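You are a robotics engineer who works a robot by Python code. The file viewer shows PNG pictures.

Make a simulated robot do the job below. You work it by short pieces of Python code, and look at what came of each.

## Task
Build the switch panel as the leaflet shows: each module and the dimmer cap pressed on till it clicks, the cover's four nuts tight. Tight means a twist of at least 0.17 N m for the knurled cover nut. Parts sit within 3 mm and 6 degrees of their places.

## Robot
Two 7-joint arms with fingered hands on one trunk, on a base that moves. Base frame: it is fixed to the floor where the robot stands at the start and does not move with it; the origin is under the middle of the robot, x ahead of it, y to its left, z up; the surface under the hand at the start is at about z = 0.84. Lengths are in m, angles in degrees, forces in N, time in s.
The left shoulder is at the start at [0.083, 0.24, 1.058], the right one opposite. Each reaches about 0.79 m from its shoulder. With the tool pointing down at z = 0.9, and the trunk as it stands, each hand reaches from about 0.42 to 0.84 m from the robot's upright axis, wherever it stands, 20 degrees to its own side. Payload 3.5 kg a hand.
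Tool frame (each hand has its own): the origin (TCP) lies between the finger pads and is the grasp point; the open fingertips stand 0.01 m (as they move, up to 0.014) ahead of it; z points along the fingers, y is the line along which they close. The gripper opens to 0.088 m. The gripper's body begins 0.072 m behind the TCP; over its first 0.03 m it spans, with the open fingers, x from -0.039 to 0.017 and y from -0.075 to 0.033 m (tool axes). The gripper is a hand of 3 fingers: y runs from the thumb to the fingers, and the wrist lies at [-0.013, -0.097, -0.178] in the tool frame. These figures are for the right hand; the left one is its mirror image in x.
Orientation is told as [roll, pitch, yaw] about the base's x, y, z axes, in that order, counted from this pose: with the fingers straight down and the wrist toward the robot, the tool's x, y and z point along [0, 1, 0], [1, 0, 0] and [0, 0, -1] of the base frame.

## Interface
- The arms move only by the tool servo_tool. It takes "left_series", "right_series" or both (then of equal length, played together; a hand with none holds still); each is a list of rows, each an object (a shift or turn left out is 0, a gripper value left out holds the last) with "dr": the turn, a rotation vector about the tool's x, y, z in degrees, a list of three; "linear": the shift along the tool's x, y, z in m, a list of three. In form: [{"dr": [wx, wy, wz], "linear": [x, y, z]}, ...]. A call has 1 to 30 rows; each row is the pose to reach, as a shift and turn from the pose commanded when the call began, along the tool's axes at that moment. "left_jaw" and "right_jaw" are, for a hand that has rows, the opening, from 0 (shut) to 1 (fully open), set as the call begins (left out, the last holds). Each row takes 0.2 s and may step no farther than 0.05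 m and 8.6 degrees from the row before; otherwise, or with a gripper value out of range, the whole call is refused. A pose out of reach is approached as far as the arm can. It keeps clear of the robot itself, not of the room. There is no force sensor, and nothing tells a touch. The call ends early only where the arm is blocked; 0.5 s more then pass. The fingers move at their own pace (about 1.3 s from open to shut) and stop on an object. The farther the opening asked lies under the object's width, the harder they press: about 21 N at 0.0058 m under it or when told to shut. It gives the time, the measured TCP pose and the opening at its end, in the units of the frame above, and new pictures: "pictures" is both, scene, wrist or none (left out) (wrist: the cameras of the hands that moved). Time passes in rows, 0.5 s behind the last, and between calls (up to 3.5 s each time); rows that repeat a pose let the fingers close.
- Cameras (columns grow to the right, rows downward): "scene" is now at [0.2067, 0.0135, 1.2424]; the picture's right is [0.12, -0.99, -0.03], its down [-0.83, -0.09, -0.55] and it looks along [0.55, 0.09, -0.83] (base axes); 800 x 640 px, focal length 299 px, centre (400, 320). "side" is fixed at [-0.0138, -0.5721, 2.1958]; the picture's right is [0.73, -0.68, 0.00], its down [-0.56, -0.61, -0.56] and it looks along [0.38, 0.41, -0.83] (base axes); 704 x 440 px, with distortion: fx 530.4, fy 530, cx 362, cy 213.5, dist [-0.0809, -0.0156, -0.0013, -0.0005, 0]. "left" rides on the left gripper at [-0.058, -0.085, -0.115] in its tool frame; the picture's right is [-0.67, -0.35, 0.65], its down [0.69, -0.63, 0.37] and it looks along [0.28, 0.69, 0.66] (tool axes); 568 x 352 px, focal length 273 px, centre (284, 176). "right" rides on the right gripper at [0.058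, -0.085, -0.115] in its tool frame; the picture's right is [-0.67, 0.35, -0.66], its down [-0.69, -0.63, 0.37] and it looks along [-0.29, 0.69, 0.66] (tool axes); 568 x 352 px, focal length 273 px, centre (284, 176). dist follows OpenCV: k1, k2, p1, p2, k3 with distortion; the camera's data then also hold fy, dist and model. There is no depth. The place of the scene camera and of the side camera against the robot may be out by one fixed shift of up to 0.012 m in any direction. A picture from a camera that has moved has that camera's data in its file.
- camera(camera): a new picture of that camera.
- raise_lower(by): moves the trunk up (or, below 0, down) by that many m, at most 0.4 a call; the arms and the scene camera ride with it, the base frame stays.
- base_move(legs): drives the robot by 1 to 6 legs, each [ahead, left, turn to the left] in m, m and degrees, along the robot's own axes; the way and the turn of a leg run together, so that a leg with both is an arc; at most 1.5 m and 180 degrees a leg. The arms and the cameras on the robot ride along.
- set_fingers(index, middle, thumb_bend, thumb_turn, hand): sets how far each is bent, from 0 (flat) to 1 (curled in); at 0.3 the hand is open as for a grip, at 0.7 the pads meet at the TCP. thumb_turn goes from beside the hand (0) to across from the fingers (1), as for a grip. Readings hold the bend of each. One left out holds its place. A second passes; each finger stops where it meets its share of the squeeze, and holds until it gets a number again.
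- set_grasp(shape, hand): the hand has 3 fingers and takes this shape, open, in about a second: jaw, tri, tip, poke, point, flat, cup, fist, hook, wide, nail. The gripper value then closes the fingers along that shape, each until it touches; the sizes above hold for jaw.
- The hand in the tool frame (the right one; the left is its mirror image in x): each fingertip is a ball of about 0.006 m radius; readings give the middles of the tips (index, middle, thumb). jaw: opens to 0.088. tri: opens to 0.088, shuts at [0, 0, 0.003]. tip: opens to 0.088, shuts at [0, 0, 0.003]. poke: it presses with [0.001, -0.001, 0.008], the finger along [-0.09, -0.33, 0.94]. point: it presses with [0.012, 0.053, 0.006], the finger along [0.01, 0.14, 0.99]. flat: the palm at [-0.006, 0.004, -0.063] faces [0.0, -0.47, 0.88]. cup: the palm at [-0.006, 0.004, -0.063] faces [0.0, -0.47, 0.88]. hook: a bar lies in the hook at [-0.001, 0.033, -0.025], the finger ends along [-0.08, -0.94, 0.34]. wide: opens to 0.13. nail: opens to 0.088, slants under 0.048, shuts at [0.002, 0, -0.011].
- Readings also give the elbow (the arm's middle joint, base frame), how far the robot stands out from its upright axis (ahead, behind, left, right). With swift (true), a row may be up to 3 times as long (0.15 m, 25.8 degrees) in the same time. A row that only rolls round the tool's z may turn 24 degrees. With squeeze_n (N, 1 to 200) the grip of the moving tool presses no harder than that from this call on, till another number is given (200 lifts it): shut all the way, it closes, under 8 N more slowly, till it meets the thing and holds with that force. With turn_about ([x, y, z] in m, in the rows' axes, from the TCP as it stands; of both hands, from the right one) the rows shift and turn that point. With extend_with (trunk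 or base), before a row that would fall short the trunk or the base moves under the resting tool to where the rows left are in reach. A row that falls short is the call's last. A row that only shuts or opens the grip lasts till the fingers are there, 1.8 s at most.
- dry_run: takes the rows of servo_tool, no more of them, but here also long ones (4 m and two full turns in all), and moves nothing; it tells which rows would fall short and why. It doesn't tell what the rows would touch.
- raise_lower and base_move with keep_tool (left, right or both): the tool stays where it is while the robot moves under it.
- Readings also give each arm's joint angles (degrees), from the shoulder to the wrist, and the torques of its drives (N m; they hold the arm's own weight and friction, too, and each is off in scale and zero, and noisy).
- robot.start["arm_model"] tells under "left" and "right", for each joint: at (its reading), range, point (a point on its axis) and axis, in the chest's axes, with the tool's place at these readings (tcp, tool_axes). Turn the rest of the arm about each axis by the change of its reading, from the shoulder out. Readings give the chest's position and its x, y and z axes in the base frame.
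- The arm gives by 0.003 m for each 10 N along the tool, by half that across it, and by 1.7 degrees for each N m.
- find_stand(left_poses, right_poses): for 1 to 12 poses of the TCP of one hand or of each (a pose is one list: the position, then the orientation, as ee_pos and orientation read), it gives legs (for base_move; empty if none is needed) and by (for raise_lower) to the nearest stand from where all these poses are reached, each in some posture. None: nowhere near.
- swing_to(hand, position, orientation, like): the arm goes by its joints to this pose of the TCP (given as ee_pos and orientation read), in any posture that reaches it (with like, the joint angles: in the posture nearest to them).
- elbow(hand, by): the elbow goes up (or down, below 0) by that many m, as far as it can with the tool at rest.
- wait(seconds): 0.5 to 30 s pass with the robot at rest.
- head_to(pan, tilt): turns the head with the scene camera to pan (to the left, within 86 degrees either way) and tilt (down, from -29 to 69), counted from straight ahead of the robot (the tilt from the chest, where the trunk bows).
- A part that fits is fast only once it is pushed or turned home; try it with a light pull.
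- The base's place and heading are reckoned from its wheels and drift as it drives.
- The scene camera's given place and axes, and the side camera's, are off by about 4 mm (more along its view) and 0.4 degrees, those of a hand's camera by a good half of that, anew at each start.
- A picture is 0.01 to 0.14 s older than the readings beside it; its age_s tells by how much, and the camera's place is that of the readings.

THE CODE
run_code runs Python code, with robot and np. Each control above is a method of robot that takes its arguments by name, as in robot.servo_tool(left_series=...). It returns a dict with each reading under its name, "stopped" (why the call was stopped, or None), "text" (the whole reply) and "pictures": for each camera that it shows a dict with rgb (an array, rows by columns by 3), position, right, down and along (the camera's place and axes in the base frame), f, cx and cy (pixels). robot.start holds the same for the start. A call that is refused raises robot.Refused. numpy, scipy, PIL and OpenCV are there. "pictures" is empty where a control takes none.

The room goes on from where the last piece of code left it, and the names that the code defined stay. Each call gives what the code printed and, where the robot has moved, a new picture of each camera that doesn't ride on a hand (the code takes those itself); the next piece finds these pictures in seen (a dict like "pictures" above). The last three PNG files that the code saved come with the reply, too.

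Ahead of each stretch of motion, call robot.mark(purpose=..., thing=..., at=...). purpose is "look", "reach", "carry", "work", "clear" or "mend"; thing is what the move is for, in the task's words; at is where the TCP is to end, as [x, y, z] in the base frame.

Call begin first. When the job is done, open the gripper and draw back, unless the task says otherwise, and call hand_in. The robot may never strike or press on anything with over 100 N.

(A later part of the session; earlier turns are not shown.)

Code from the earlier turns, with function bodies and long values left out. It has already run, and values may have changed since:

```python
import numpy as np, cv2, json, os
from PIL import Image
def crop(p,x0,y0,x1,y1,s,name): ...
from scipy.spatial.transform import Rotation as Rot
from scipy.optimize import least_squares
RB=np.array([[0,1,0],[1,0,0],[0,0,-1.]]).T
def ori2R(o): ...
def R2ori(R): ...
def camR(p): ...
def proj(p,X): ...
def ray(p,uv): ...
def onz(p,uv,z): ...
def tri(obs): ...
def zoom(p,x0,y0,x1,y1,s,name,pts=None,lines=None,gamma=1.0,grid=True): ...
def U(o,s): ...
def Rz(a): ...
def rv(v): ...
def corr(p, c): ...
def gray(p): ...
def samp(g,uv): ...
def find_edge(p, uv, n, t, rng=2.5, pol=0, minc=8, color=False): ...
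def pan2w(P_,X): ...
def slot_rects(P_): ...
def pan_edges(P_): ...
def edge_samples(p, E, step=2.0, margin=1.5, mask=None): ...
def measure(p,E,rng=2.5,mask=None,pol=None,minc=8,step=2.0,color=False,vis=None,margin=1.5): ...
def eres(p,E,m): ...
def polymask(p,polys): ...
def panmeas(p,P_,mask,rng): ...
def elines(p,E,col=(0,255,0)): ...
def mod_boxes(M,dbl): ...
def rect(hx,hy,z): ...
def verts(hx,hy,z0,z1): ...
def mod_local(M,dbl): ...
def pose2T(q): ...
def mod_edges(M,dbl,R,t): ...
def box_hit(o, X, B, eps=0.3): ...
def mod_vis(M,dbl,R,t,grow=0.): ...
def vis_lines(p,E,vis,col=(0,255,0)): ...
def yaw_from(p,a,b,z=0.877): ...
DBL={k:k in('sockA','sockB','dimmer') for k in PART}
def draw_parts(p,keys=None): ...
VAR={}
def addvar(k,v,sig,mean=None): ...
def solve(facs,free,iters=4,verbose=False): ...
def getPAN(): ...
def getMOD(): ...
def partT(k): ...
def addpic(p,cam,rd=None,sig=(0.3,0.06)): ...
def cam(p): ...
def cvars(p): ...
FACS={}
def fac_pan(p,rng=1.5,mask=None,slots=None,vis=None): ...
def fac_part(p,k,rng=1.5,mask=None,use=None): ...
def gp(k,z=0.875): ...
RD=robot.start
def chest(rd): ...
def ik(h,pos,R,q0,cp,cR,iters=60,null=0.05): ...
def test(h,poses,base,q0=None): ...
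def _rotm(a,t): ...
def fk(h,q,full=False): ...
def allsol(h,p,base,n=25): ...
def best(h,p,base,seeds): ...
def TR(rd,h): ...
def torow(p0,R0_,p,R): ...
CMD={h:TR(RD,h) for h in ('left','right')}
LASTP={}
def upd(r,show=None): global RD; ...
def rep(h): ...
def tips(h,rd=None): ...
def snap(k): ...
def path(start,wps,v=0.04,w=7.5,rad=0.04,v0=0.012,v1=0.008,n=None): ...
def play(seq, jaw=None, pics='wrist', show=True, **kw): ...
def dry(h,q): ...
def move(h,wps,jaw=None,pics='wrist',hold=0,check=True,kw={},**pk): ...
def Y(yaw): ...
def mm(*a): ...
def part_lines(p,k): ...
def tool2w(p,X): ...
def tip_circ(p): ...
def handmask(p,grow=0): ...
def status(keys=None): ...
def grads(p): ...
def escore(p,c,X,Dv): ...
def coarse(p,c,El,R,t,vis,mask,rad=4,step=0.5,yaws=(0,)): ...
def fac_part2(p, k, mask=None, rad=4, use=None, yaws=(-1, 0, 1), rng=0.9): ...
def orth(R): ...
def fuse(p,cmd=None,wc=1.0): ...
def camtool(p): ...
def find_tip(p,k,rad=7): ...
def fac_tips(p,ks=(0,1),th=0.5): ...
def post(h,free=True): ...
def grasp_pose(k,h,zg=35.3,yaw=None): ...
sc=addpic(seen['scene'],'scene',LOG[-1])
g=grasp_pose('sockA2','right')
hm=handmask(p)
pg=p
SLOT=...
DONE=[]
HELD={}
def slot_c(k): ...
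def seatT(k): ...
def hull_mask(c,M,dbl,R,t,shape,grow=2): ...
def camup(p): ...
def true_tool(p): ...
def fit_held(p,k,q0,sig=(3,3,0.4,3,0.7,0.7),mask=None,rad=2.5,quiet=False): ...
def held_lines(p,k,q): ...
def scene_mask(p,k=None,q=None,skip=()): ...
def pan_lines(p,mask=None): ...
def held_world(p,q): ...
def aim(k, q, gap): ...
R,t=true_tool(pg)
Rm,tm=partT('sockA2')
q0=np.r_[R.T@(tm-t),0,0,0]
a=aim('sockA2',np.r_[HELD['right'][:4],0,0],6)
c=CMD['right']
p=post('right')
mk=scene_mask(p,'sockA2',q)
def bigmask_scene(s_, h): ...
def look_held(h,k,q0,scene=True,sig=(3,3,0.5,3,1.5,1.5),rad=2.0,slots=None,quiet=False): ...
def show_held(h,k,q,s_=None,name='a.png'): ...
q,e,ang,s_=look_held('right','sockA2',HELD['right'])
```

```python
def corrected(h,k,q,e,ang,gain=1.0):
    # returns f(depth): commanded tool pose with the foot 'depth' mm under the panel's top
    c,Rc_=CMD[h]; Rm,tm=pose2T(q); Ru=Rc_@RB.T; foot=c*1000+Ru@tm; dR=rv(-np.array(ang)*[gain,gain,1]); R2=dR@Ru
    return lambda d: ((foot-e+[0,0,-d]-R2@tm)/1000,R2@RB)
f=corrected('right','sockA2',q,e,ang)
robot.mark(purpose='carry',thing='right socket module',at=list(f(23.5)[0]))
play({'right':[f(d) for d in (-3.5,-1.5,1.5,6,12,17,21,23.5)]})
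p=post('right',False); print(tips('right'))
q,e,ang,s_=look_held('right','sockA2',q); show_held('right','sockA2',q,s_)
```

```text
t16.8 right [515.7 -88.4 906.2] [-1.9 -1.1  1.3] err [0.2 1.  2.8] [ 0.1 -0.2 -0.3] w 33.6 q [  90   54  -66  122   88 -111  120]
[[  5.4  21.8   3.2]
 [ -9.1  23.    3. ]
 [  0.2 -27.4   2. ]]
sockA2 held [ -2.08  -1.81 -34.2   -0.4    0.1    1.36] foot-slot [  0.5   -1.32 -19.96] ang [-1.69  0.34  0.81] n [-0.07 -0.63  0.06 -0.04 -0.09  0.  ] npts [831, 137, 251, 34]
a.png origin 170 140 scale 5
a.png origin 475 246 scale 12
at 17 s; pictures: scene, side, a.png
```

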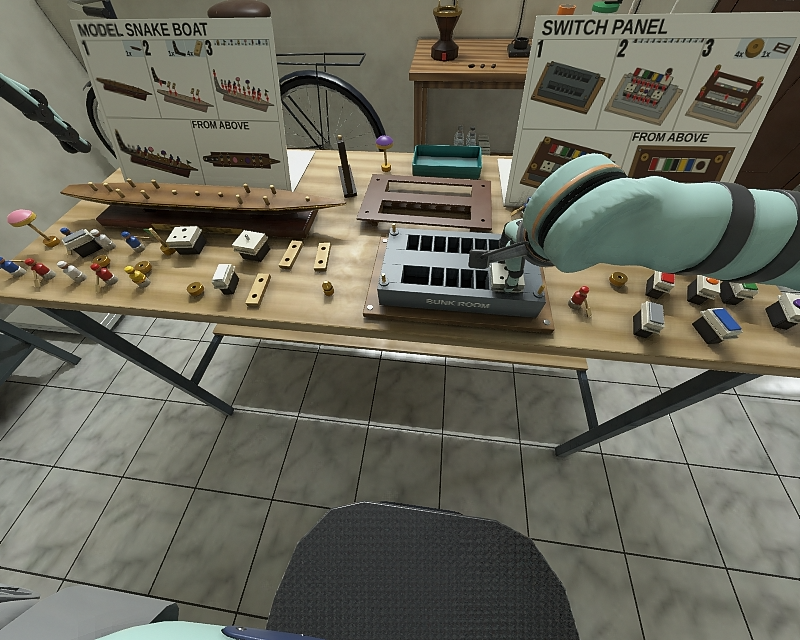

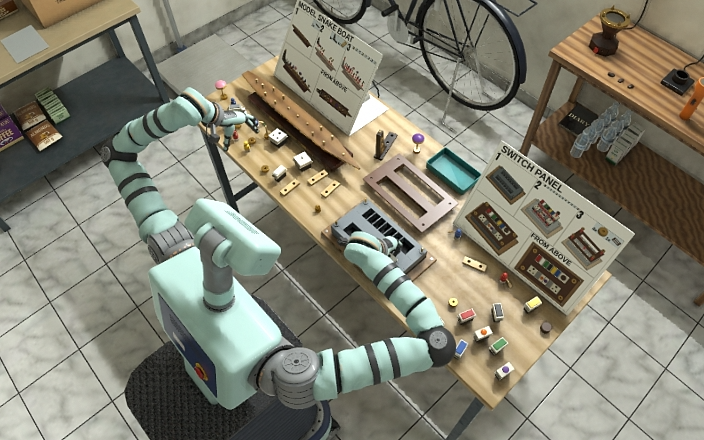

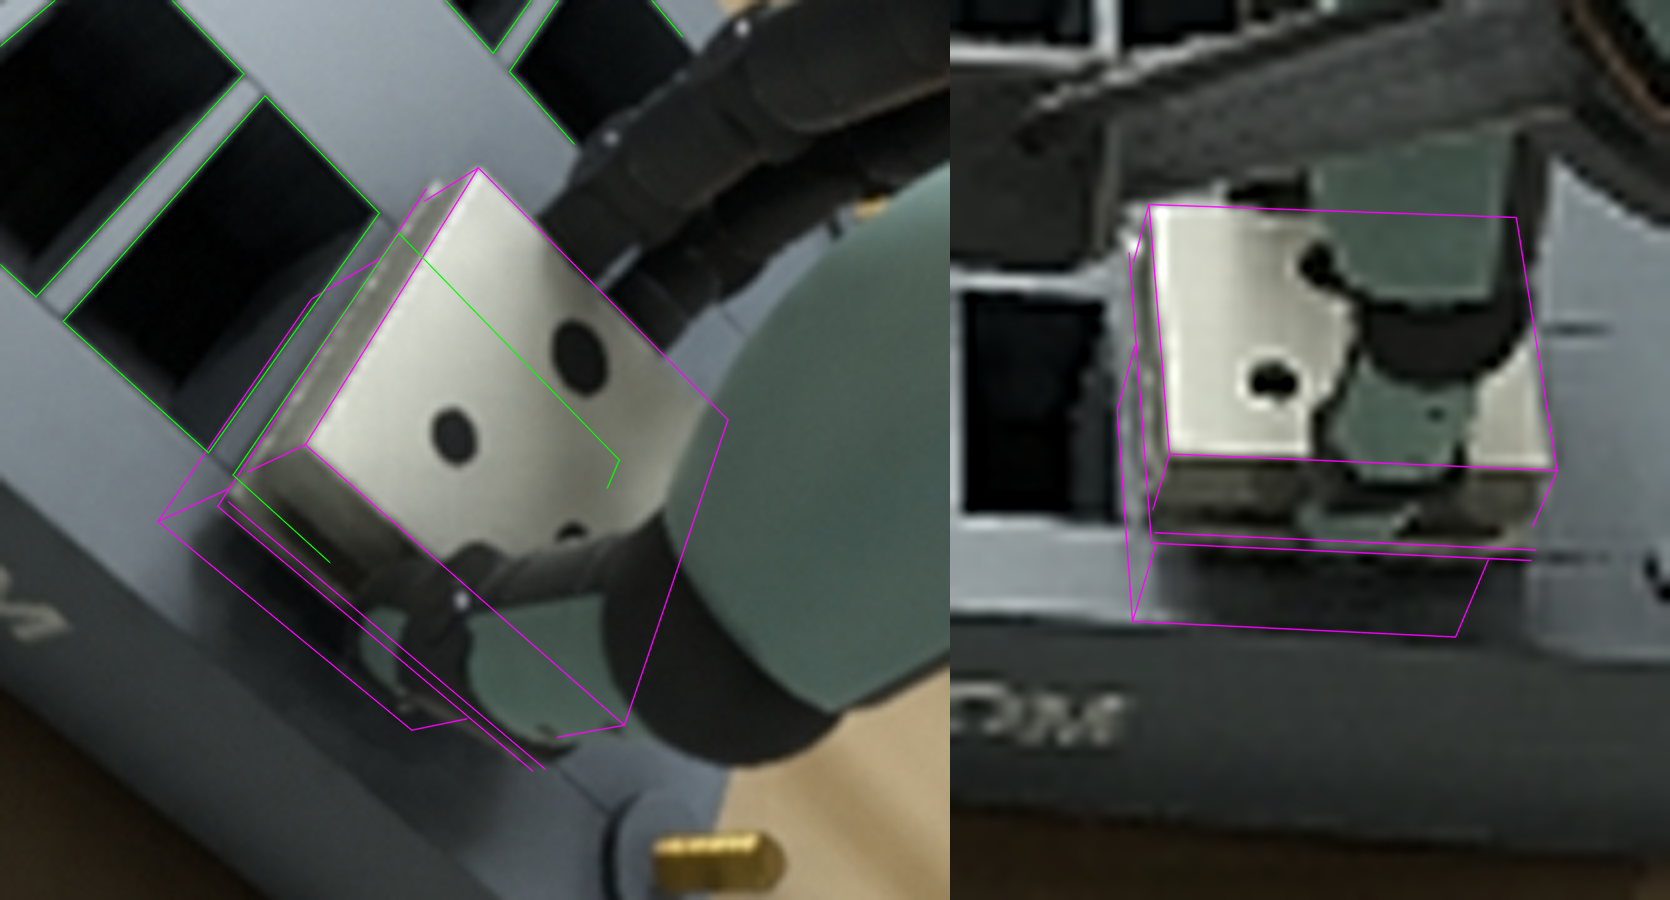

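```python
robot.mark(purpose='work',thing='right socket module',at=list(f(23.5)[0]))
play({'right':[f(d) for d in (25.5,27.5,28.5)]})
p=post('right',False); print(tips('right'),RD['right_joint torques'])
q,e,ang,s_=look_held('right','sockA2',q,sig=(1,1,1,1,1,1),rad=0); show_held('right','sockA2',q,s_)
```

```text
t17.7 right [516.2 -90.3 902.7] [-1.8 -1.1  1.4] err [ 0.7 -0.9  4.3] [ 0.2 -0.2 -0.2] w 33.6 q [  90   54  -66  122   87 -110  120]
[[  5.4  21.8   3.2]
 [ -9.1  24.6   3.1]
 [  0.2 -27.4   2. ]] [5.87, 1.99, 0.72, 0.64, 1.52, 0.35, -0.05]
sockA2 held [ -1.97  -1.73 -34.08  -0.32   0.24   1.36] foot-slot [  0.43  -1.34 -23.45] ang [-1.5   0.28  0.91] n [-1.33 -0.12 -0.28 -0.07 -0.02  0.06] npts [824, 73, 253, 15]
a.png origin 170 140 scale 5
a.png origin 474 247 scale 12
at 18 s; pictures: scene, side, a.png
```

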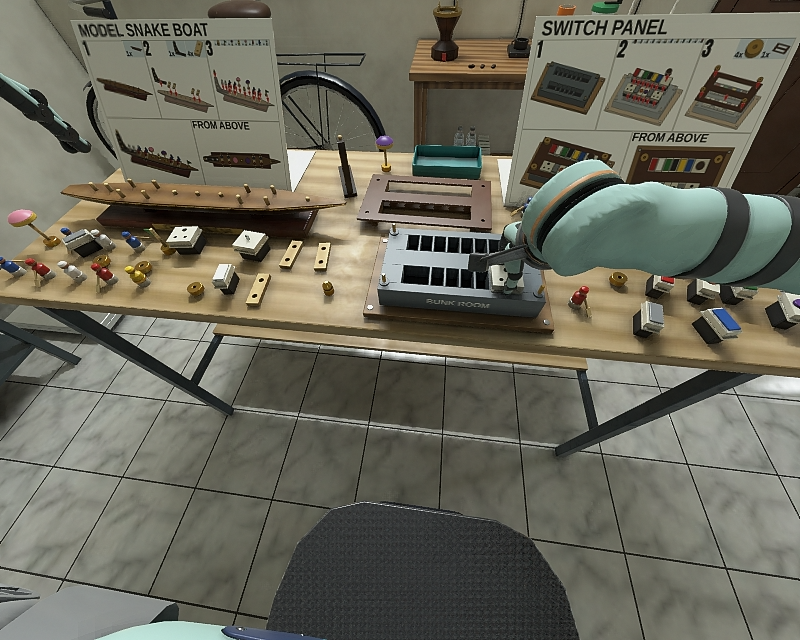

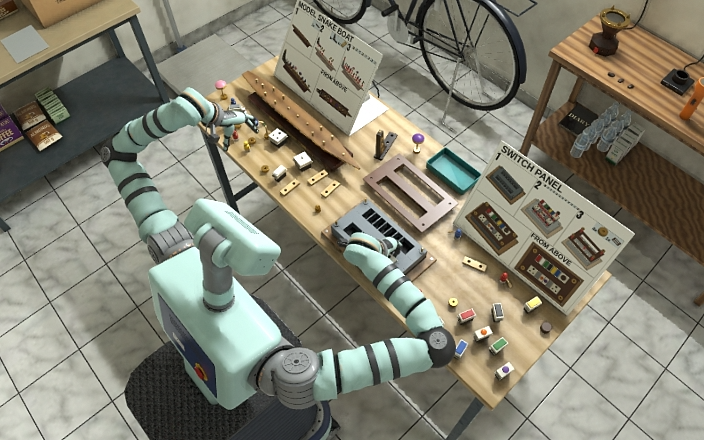

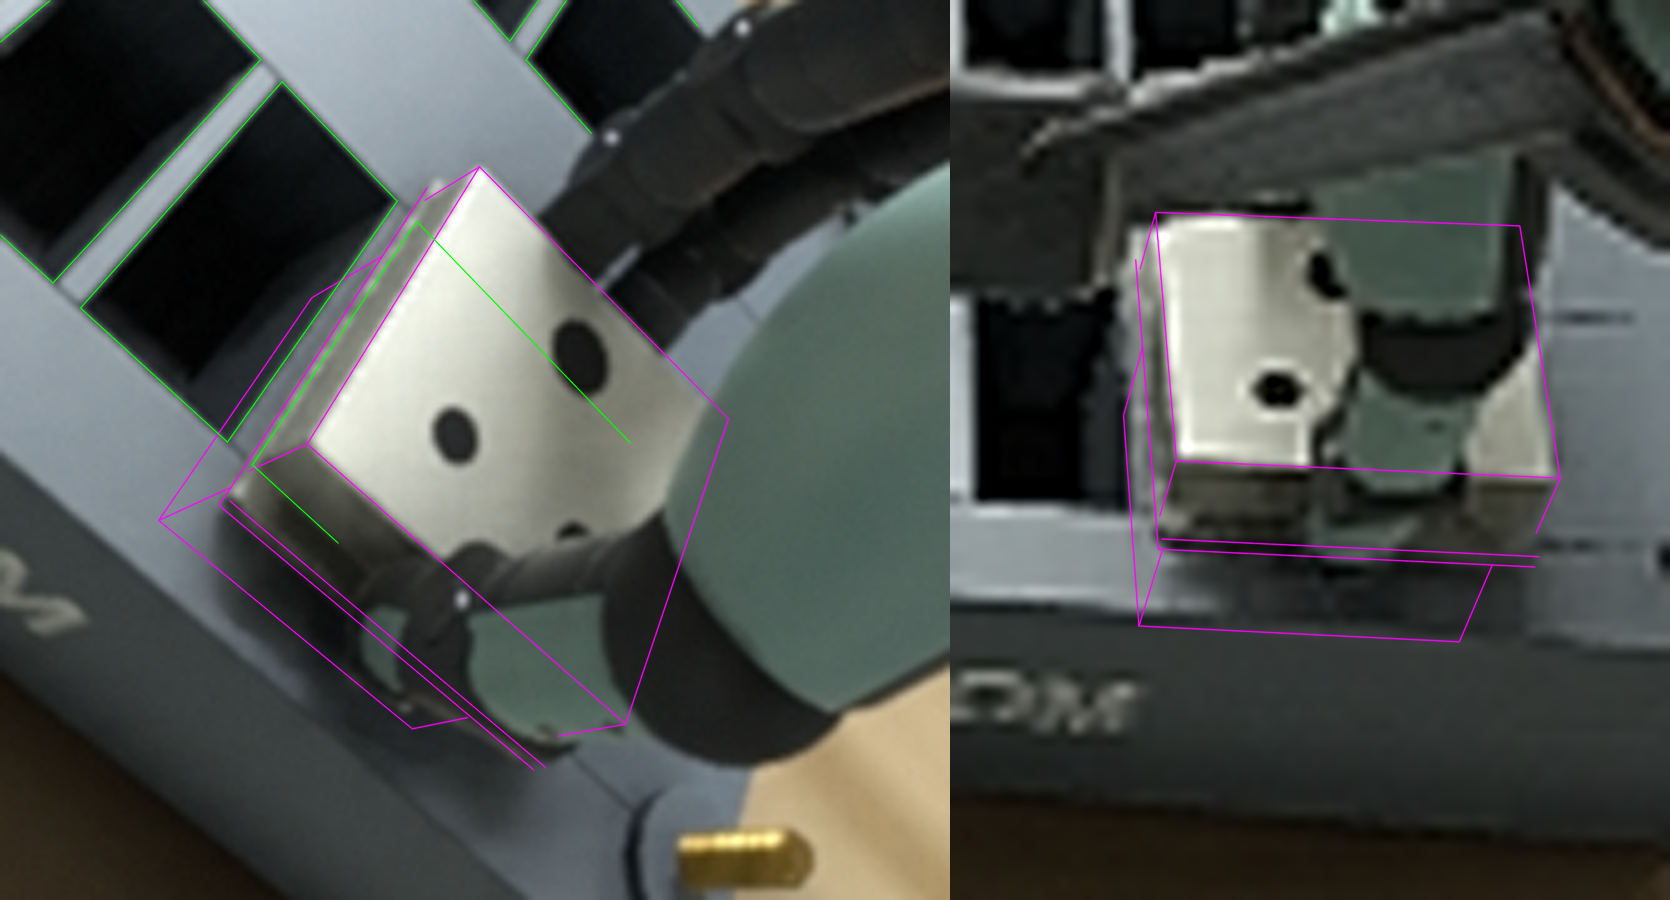

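```python
robot.mark(purpose='work',thing='right socket module',at=list(f(23.5)[0]))
play({'right':[f(d) for d in (24,21)]})
p=post('right',False); print(tips('right'),RD['right_joint torques'])
q,e,ang,s_=look_held('right','sockA2',q,sig=(1,1,1,1,1,1),rad=0,scene=False); show_held('right','sockA2',q,s_)
```

```text
t18.4 right [516.3 -90.5 903.2] [-1.8 -0.7  1.4] err [ 0.8 -1.1 -2.7] [ 0.2  0.2 -0.2] w 33.6 q [  90   54  -66  122   88 -110  120]
[[  5.4  21.8   3.2]
 [ -9.1  24.6   3.1]
 [  0.2 -27.4   2. ]] [12.16, 4.05, 5.74, 0.5, -0.51, -0.49, 0.09]
sockA2 held [ -2.06  -1.45 -34.21  -0.29   0.16   1.08] foot-slot [  0.21  -1.27 -23.17] ang [-1.58  0.43  1.04] n [-1.6  -0.63 -0.29 -0.05 -0.07  0.04] npts [820, 80]
a.png origin 170 140 scale 5
at 18 s; pictures: scene, side, a.png
```

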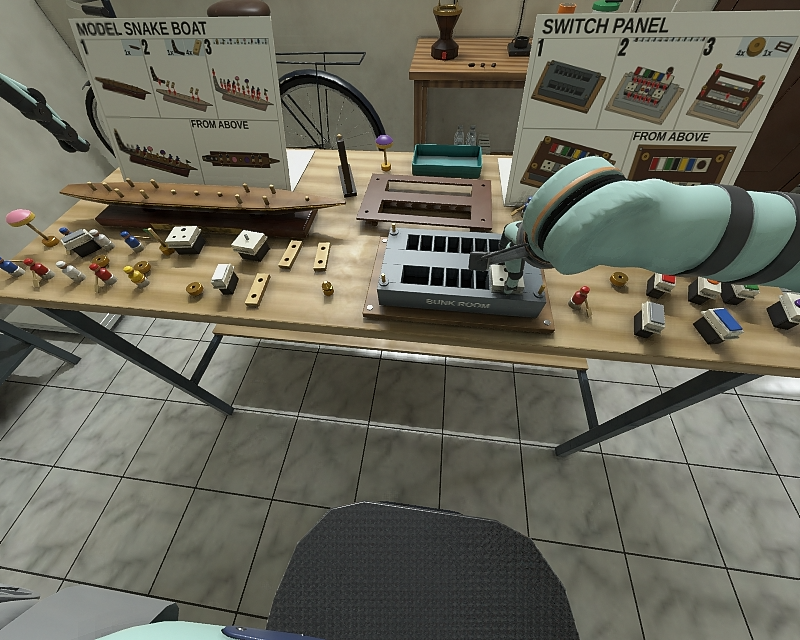

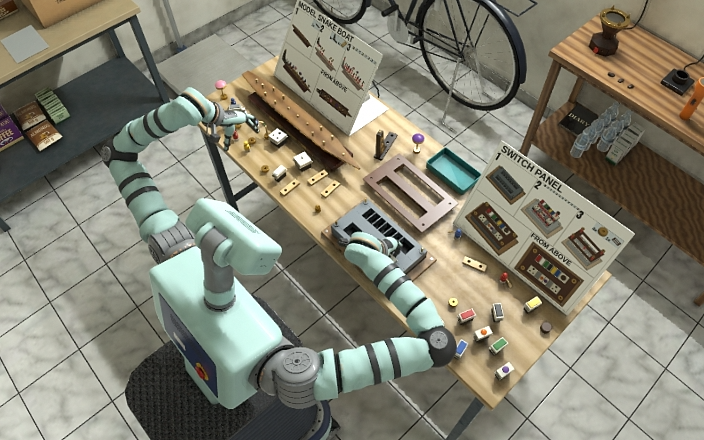

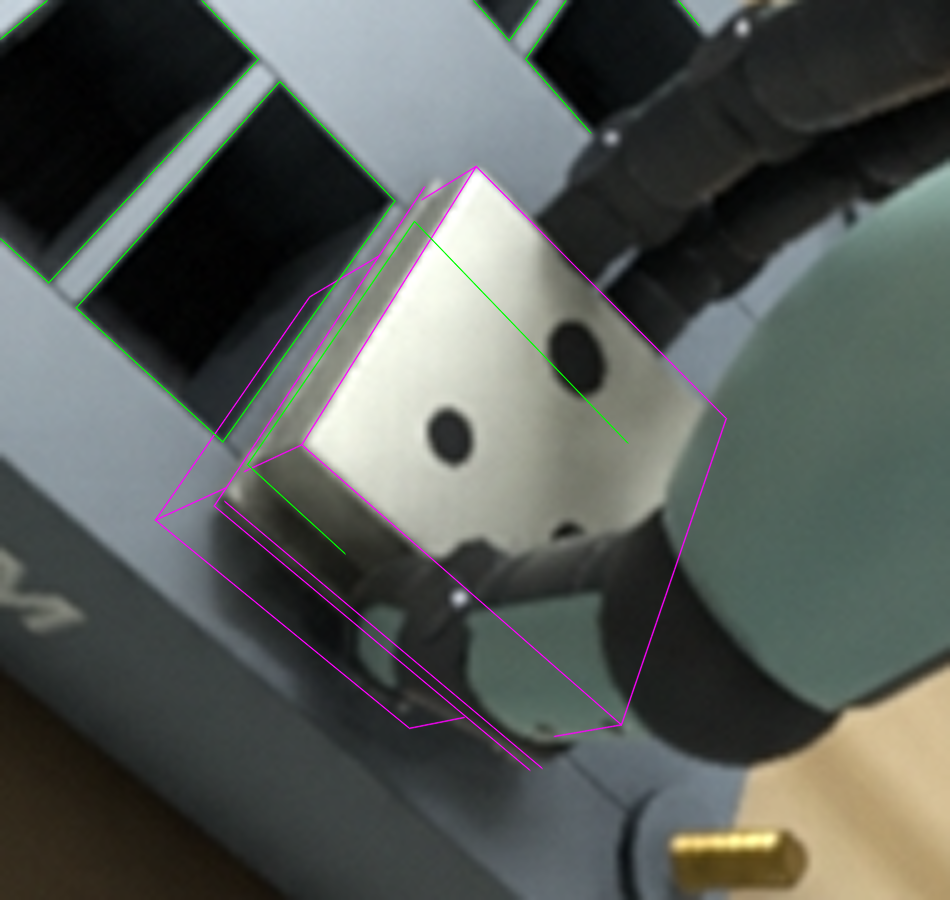

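```python
OFF={'right':np.array([-2.0,-0.8]),'left':np.array([2.0,-0.8])}
NAME={'greyR':'grey module','greyL':'grey module','purple':'purple lamp module','orange':'orange lamp module','sockB':'left socket module','dimmer':'dimmer module'}
nm=lambda k: NAME.get(k,k+' module')
def release_to(h,k_done,k,hover=33,jaw=0.66,ztr=0.945,via=None):
    c=CMD[h]; g=grasp_pose(k,h); hv=(g[0]+[0,0,hover/1000],g[1]); up=(np.r_[c[0][:2],ztr],Y(0))
    wps=[up]+(via or [])+[(np.r_[g[0][:2],ztr],g[1]),hv]
    q=[c]+path(c,wps,v=0.045,rad=0.03,v0=0.012,v1=0.008); t=dry(h,q)
    if not t.startswith('every row'): raise RuntimeError(t)
    robot.mark(purpose='clear',thing=nm(k_done),at=list(c[0]))
    play({h:[c]},jaw=jaw,pics=None,show=False); DONE.append(k_done) if k_done not in DONE else None
    robot.mark(purpose='reach',thing=nm(k),at=list(g[0]))
    play({h:q[1:]}); return post(h)
def release_to(h,k_done,k,hover=33,jaw=0.66,ztr=0.945,via=None):
    c=CMD[h]; g=grasp_pose(k,h); hv=(g[0]+[0,0,hover/1000],g[1]); up=(np.r_[c[0][:2],ztr],Y(0))
    wps=[up]+(via or [])+[(np.r_[g[0][:2],ztr],g[1]),hv]
    q=[c,c]+path(c,wps,v=0.045,rad=0.03,v0=0.012,v1=0.008); t=dry(h,q)
    if not t.startswith('every row'): raise RuntimeError(t)
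    robot.mark(purpose='reach',thing=nm(k),at=list(g[0]))
    play({h:q},jaw=jaw)
    if k_done not in DONE: DONE.append(k_done)
    return post(h)
NAME['sockA2']='right socket module'
p=release_to('right','sockA2','greyR'); hm=handmask(p)
q=fac_part2(p,'greyR',hm); fac_tips(p)
zoom(p,170,150,340,330,7,'a.png',lines=part_lines(p,'greyR'),gamma=0.8);
s_=snap('scene'); M=getMOD()
def seat_lines(p,ks):
    M=getMOD(); L=[]
    for k in ks:
        R,t=seatT(k); L+=vis_lines(cam(p),mod_edges(M,DBL[k],R,t)[8:],mod_vis(M,DBL[k],R,t))
    return L
F=fac_pan(s_,1.5,bigmask_scene(s_,'right')|scene_mask(s_)); solve([F],['n%d'%s_['_id']])
zoom(s_,470,240,550,310,12,'b.png',lines=seat_lines(s_,['sockA2']));
```

```text
t22.1 right [ 486.6 -306.1  908.6] [  0.    0.1 -15.1] err [-0.6 -2.1 -0.4] [ 0.   0.1 -0.1] w 58.0 q [ 73  94 -56 132  86 -88 105]
greyR score 0.63 alone [ 485.38 -305.97  840.54  -15.4 ] was [ 485.93 -305.77  -14.97] n 202 rms 0.20
tip 22 0 0.66 5.0 [-0.5  -0.75]
tip 22 1 0.72 5.2 [ 0.5  -0.25]
a.png origin 170 150 scale 7
b.png origin 470 240 scale 12
at 22 s; pictures: scene, side, a.png, b.png
```

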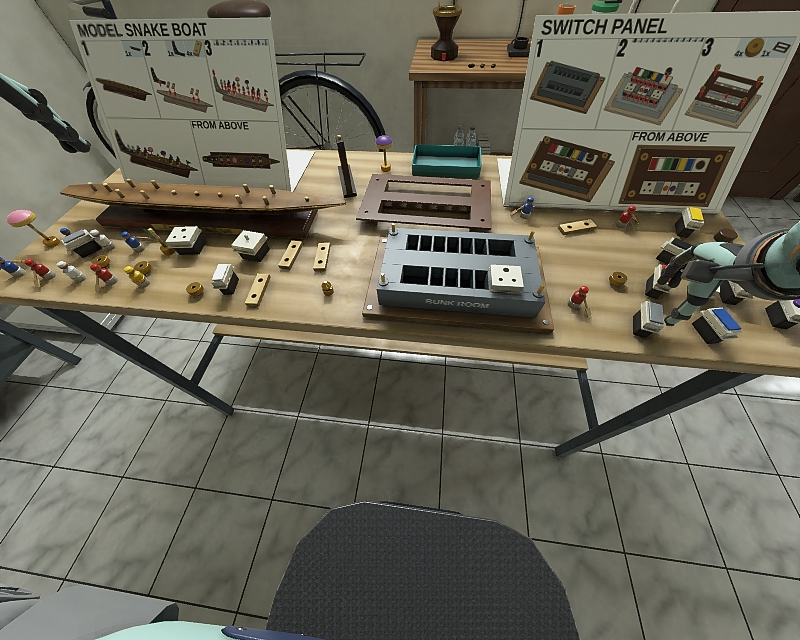

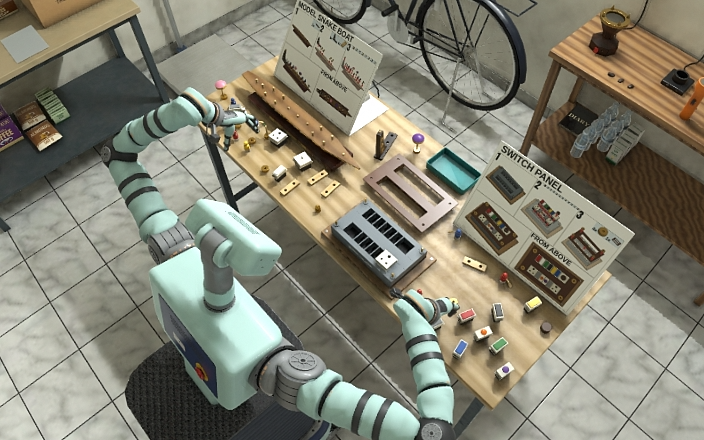

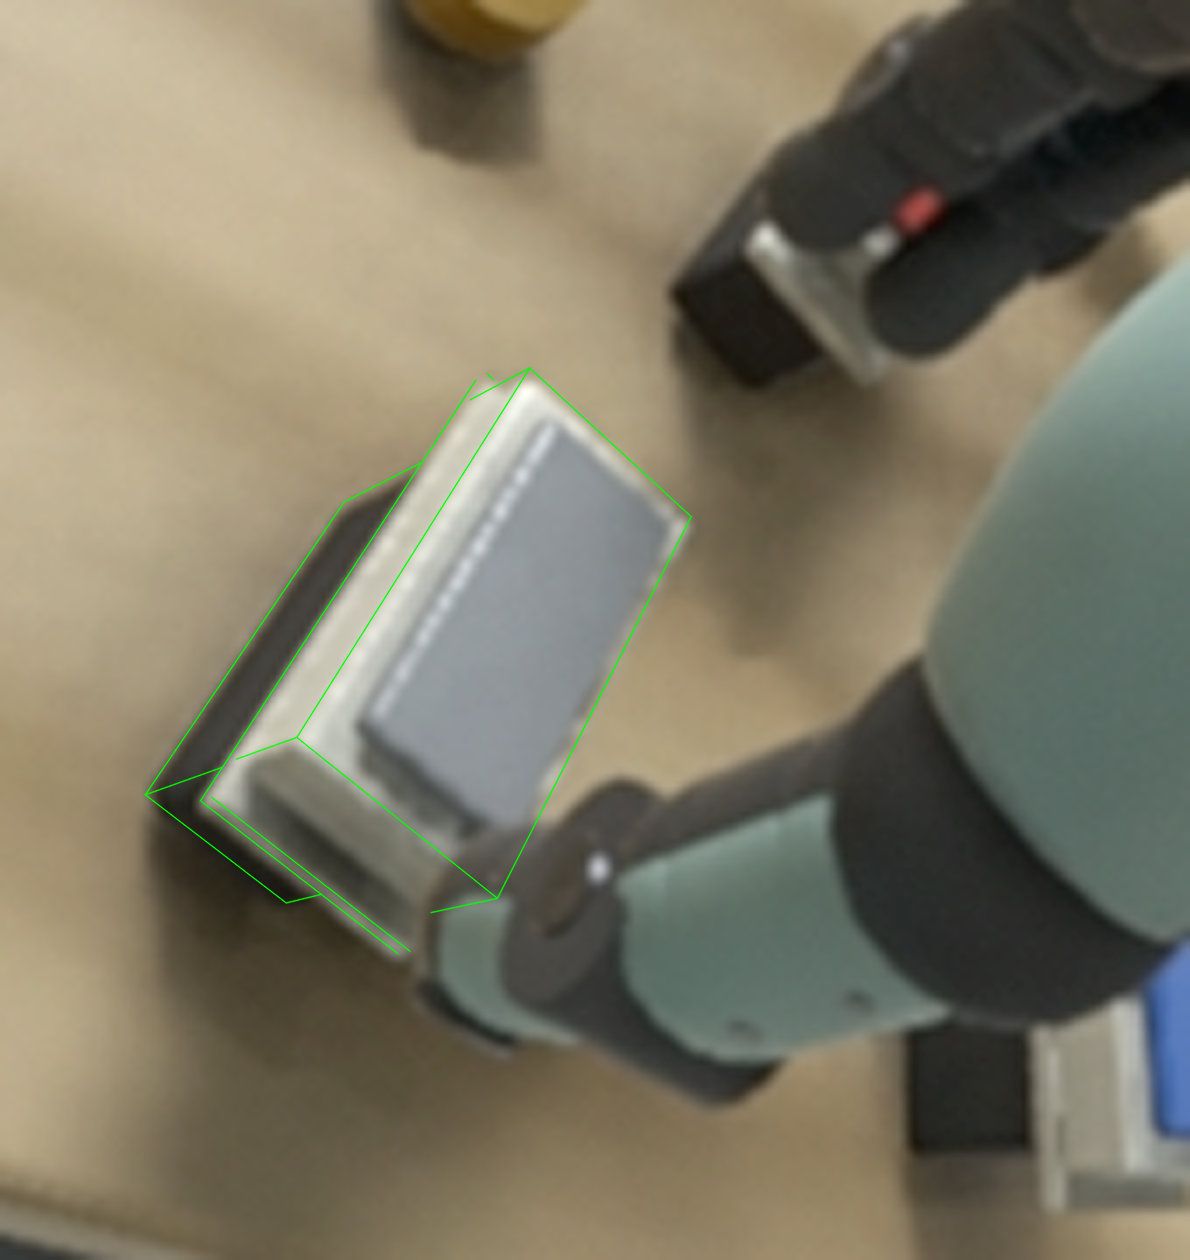

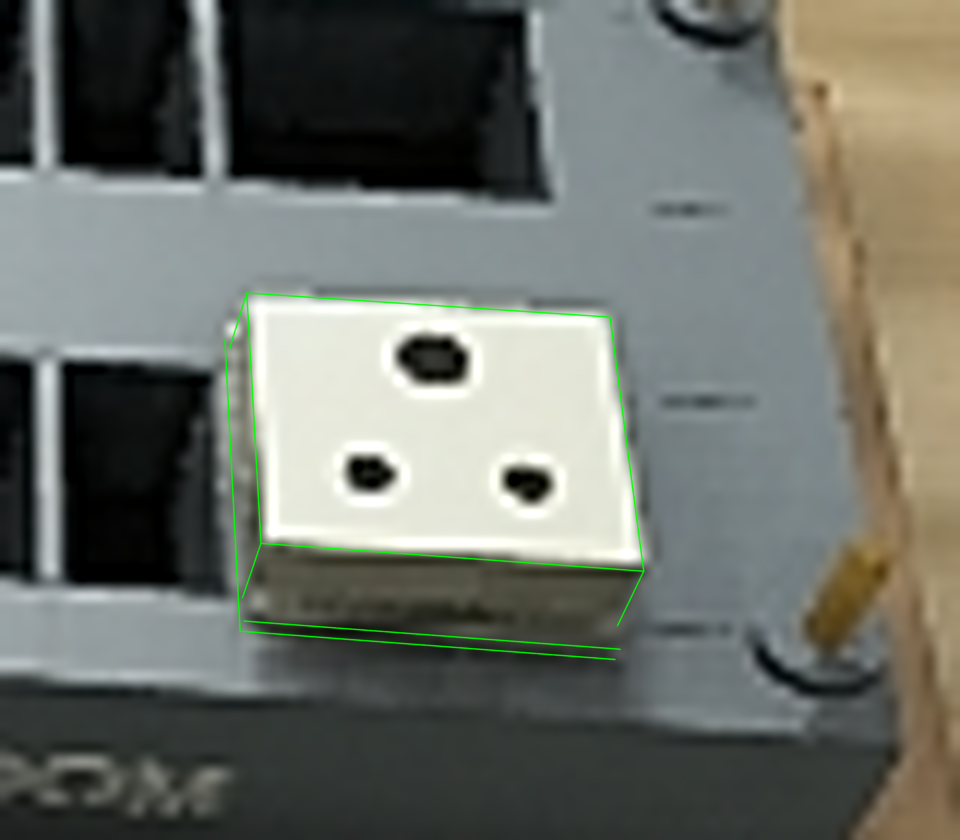

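```python
PG={}
def pick(h,k,zg=34.8,**kw):
    p=LASTP[h]; old=VAR[k].copy(); solve([FACS[(p['_id'],k)]],[k]); g=grasp_pose(k,h,zg); VAR[k][:]=VAR[k]
    robot.mark(purpose='reach',thing=nm(k),at=list(g[0]))
    move(h,[g],v=0.013,v0=0.01,v1=0.004)
    p=post(h); q=fac_part2(p,k,handmask(p),rad=3); PG[h]=p
    if np.linalg.norm(q[:2]-VAR[k][:2])>2.2 or abs(RD[h+'_ee_pos'][2]-g[0][2])>0.0025:
        x0=170 if h=='right' else 568-380; zoom(p,x0,120,x0+210,330,6,'a.png',lines=part_lines(p,k)+tip_circ(p)); raise RuntimeError('not as expected')
    R,t=true_tool(p); tm=np.r_[q[:2],0.5*(q[2]+VAR['zt'][0])]; q0=np.r_[R.T@(tm-t),q[3]-R2ori(R@RB)[2],0,0]
    play({h:[g]},jaw=0.0,**({'squeeze_n':kw['sq']} if 'sq' in kw else {})); p=post(h); print(tips(h).tolist(),RD[h+'_bend'])
    HELD[h]=fit_held(p,k,q0,sig=(2,2,0.4,2,0.5,0.5))
def carry(h,k,gap=5,ztr=0.968,via=None,scene=True,lift=0.03):
    global q,e,ang,s_
    a=aim(k,np.r_[HELD[h][:4],0,0],gap); c=CMD[h]
    robot.mark(purpose='carry',thing=nm(k),at=list(a[0]-[0,0,0.028]))
    move(h,[(np.r_[c[0][:2],ztr],c[1])]+(via or [])+[(np.r_[a[0][:2],ztr],a[1]),a],v=0.042,rad=lift,v1=0.005)
    p=post(h); print(tips(h).tolist(),RD[h+'_bend'])
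    q,e,ang,s_=look_held(h,k,HELD[h],scene=scene); HELD[h]=q; show_held(h,k,q,s_)
pick('right','greyR'); carry('right','greyR')
```

```text
t23.2 right [ 486.  -304.9  875.4] [ -0.1   0.2 -15.1] err [-0.6 -0.7 -0.1] [-0.   0.2  0.3] w 58.0 q [ 68  92 -58 132  79 -86 107]
greyR score 0.64 alone [ 486.12 -306.18  841.08  -15.42] was [ 485.31 -305.88  -15.38] n 184 rms 0.24
t24.5 right [ 485.9 -304.8  875.9] [ -0.1   0.1 -15.1] err [-0.7 -0.6  0.4] [-0.1  0.1  0.3] w 37.0 q [ 68  92 -58 132  79 -86 107]
[[5.0, 22.599999999999998, 3.0], [-8.7, 23.5, 3.0], [-0.6, -27.099999999999998, 2.8]] [0.55, 0.54, 0.52, 1.0]
held greyR [ -2.16  -1.2  -34.49  -1.14   0.12   0.08] score 0.66 n 166 rms 0.22
t27.6 right [516.3 -54.9 929.7] [-0.2  0.   1.3] err [-0.4 -0.2 -1.5] [-0.2 -0.   0.2] w 33.0 q [  96   50  -65  118   94 -113  122]
[[5.8999999999999995, 23.400000000000002, 3.0], [-9.299999999999999, 22.9, 4.7], [1.3, -25.9, 3.5]] [0.55, 0.54, 0.55, 1.0]
greyR held [ -1.89  -0.15 -34.67  -1.69   0.64   0.66] foot-slot [0.62 0.66 3.47] ang [ 0.52  0.66 -0.43] n [-0.13  0.04  0.29  0.   -0.01 -0.04] npts [755, 143, 200, 39]
a.png origin 170 140 scale 5
a.png origin 454 232 scale 12
at 28 s; pictures: scene, side, a.png
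```

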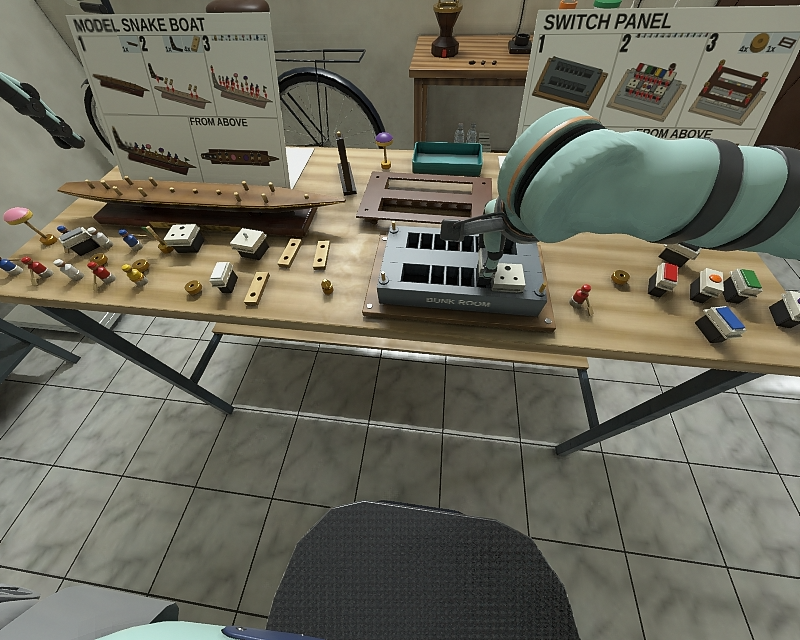

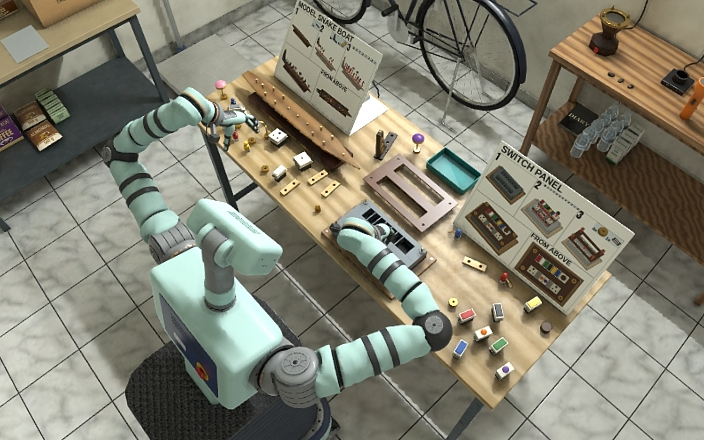

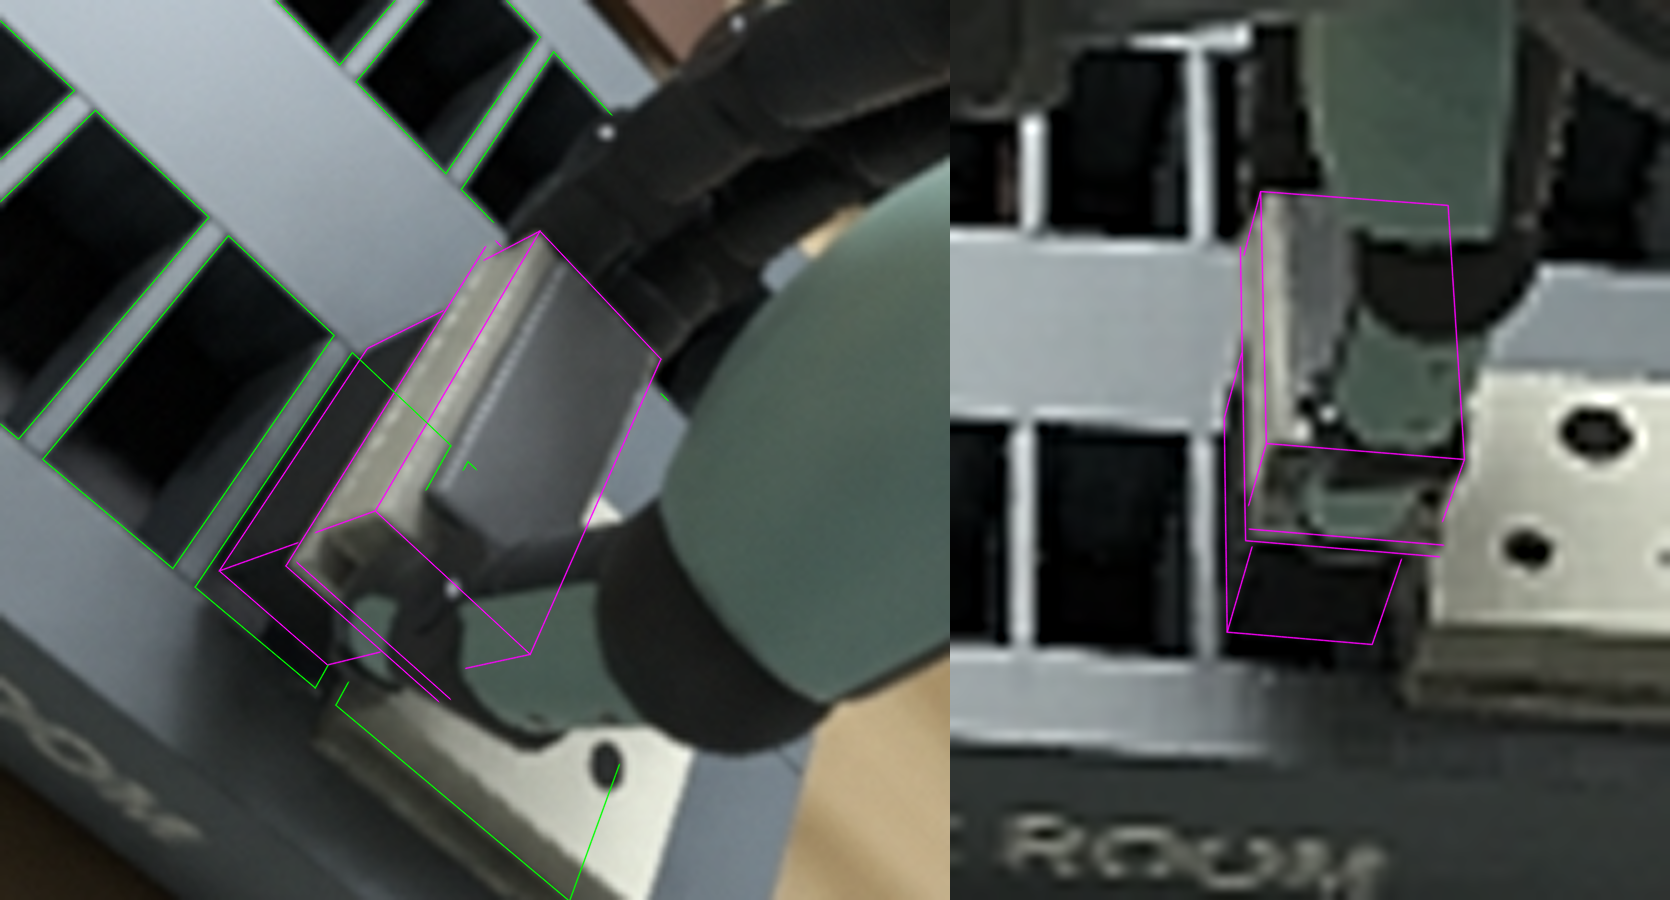

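```python
def insert(h,k,press=29.5,pull=21.2,d1=15):
    global q,e,ang,f
    f=corrected(h,k,q,e,ang,gain=0.8); z0=e[2]
    robot.mark(purpose='carry',thing=nm(k),at=list(f(23.5)[0]))
    play({h:[f(d) for d in (-min(z0-0.5,3.2),-1,3,9,d1)]})
    p=post(h,False); dz=(RD[h+'_ee_pos'][2]-CMD[h][0][2])*1000
    q1,e1,a1,_=look_held(h,k,q,scene=False,sig=(0.6,0.6,0.6,0.6,0.5,0.5),rad=0)
    if dz>2.2 or e1[2]>-d1+2.2: show_held(h,k,q1); raise RuntimeError('catches')
    robot.mark(purpose='work',thing=nm(k),at=list(f(23.5)[0]))
    play({h:[f(d) for d in (20,24,27.5,press,press,25,pull)]})
    p=post(h,False); print(tips(h).tolist(),RD[h+'_joint torques'])
    q,e,ang,_=look_held(h,k,q1,scene=False,sig=(0.6,0.6,0.6,0.6,0.5,0.5),rad=0); show_held(h,k,q)
insert('right','greyR')
```

```text
t29.0 right [515.9 -54.7 913.6] [-0.2 -0.4  1.3] err [0.1 0.4 0.8] [ 0.2  0.1 -0.2] w 32.9 q [  94   49  -66  118   91 -112  123]
greyR held [ -1.69  -0.51 -34.56  -1.36   0.3    0.79] foot-slot [  0.64   0.33 -13.66] ang [ 0.15  0.34 -0.11] n [-0.54  0.12 -0.16 -0.04 -0.04  0.08] npts [746, 92]
t30.6 right [516.5 -54.1 903.6] [-0.3 -0.3  1.3] err [ 0.7  1.  -3. ] [ 0.1  0.2 -0.2] w 32.4 q [  93   49  -67  119   89 -111  123]
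[[6.2, 22.1, 2.1], [-9.299999999999999, 22.9, 4.7], [0.8, -25.8, 1.8]] [13.82, 4.2, 6.42, 0.09, -0.74, -0.6, 0.1]
greyR held [ -1.8   -0.97 -34.42  -1.64  -0.03   0.6 ] foot-slot [  0.29  -0.42 -22.82] ang [-0.15  0.24 -0.41] n [ 0.48  0.3   0.51 -0.01 -0.03  0.08] npts [759, 102]
a.png origin 170 140 scale 5
at 31 s; pictures: scene, side, a.png
```

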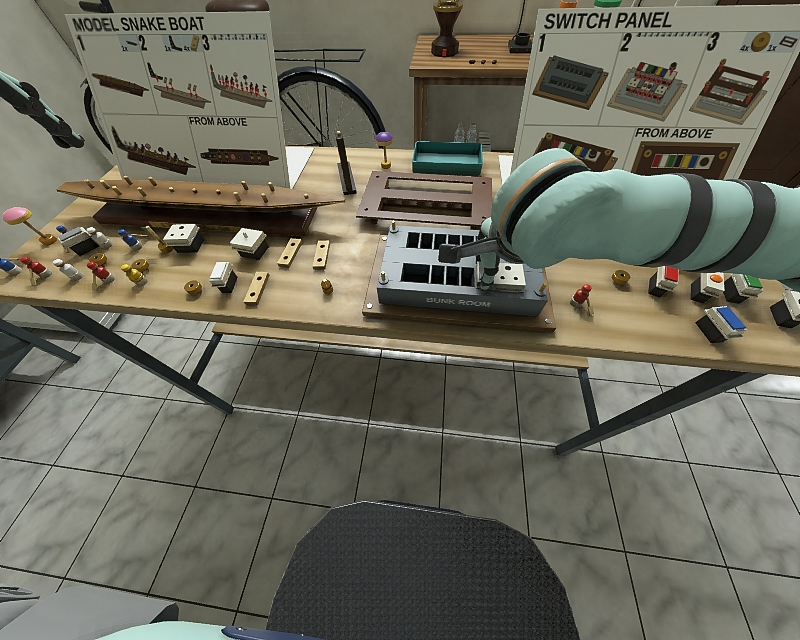

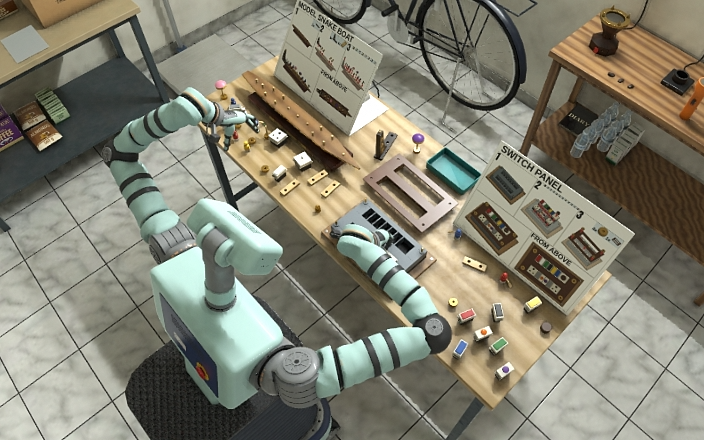

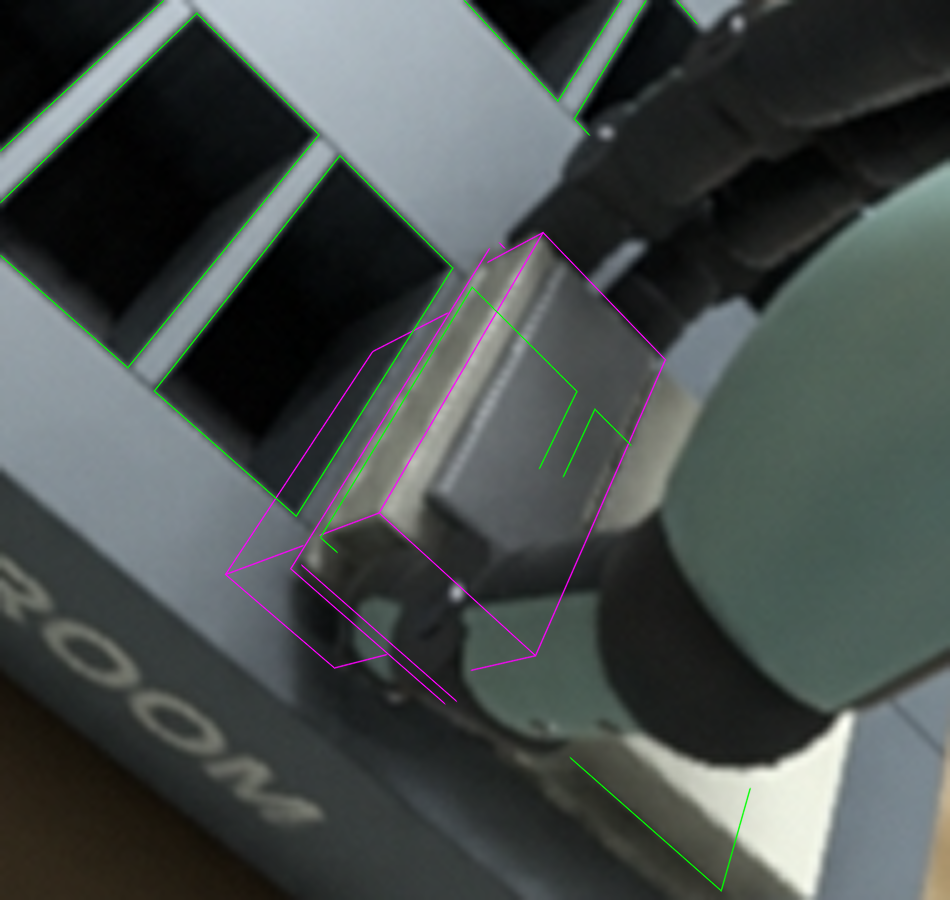

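```python
def fetch(h,k_done,k,**kw):
    p=release_to(h,k_done,k,**kw); q=fac_part2(p,k,handmask(p),rad=4,yaws=(-2,-1,0,1,2)); fac_tips(p,th=0.7)
    x0=170 if h=='right' else 568-340
    zoom(p,x0,150,x0+170,330,5,'b.png',lines=part_lines(p,k),gamma=0.8)
    F=FACS[(p['_id'],k)]
    if len(F['m']['I'])<130 or np.linalg.norm(q[:2]-VAR[k][:2])>3.5: raise RuntimeError('check the fit')
fetch('right','greyR','purple'); pick('right','purple'); carry('right','purple')
```

```text
t35.8 right [ 524.3 -513.1  909. ] [  0.1   0.2 -10.8] err [ 0.2 -0.2 -0. ] [0.1 0.2 0.1] w 58.4 q [ 55 109 -52 100 102 -49  42]
purple score 0.65 alone [ 524.27 -514.66  840.65  -11.16] was [ 522.91 -514.74  -10.91] n 206 rms 0.23
tip 30 0 0.83 5.2 [ 2.75 -0.25]
tip 30 1 0.83 5.2 [ 0.75 -1.  ]
b.png origin 170 150 scale 5
t36.9 right [ 525.7 -512.2  876.1] [  0.1   0.2 -10.8] err [0.3 0.6 0.6] [0.1 0.2 0.4] w 58.4 q [ 52 107 -54 100  96 -45  44]
purple score 0.63 alone [ 524.16 -515.4   840.51  -11.22] was [ 524.23 -514.62  -11.17] n 174 rms 0.21
t38.2 right [ 525.6 -512.3  876.2] [  0.1   0.2 -10.8] err [0.2 0.5 0.7] [0.1 0.2 0.4] w 38.9 q [ 52 107 -54 100  96 -45  44]
[[5.3, 24.400000000000002, 3.3], [-9.1, 24.400000000000002, 3.0], [0.0, -26.3, 2.2]] [0.53, 0.53, 0.51, 1.0]
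held purple [ -0.32  -2.36 -35.46  -0.83   0.33   0.13] score 0.64 n 155 rms 0.26
t42.9 right [515.3 -30.5 932.2] [0.1 0.2 0.7] err [ 0.4  0.1 -0. ] [ 0.1  0.2 -0.1] w 34.1 q [  98   45  -66  115   95 -115  126]
[[3.8, 24.2, 3.5], [-8.9, 24.400000000000002, 3.5], [-1.1, -25.1, 2.1]] [0.54, 0.54, 0.56, 1.0]
purple held [ -0.26  -2.5  -35.71  -0.17   1.26   0.8 ] foot-slot [ 0.42 -0.63  3.92] ang [1.37 0.97 0.47] n [-0.16  0.14  0.51 -0.09  0.01  0.09] npts [604, 138, 142, 22]
a.png origin 170 140 scale 5
a.png origin 440 231 scale 12
at 43 s; pictures: scene, side, b.png, a.png
```

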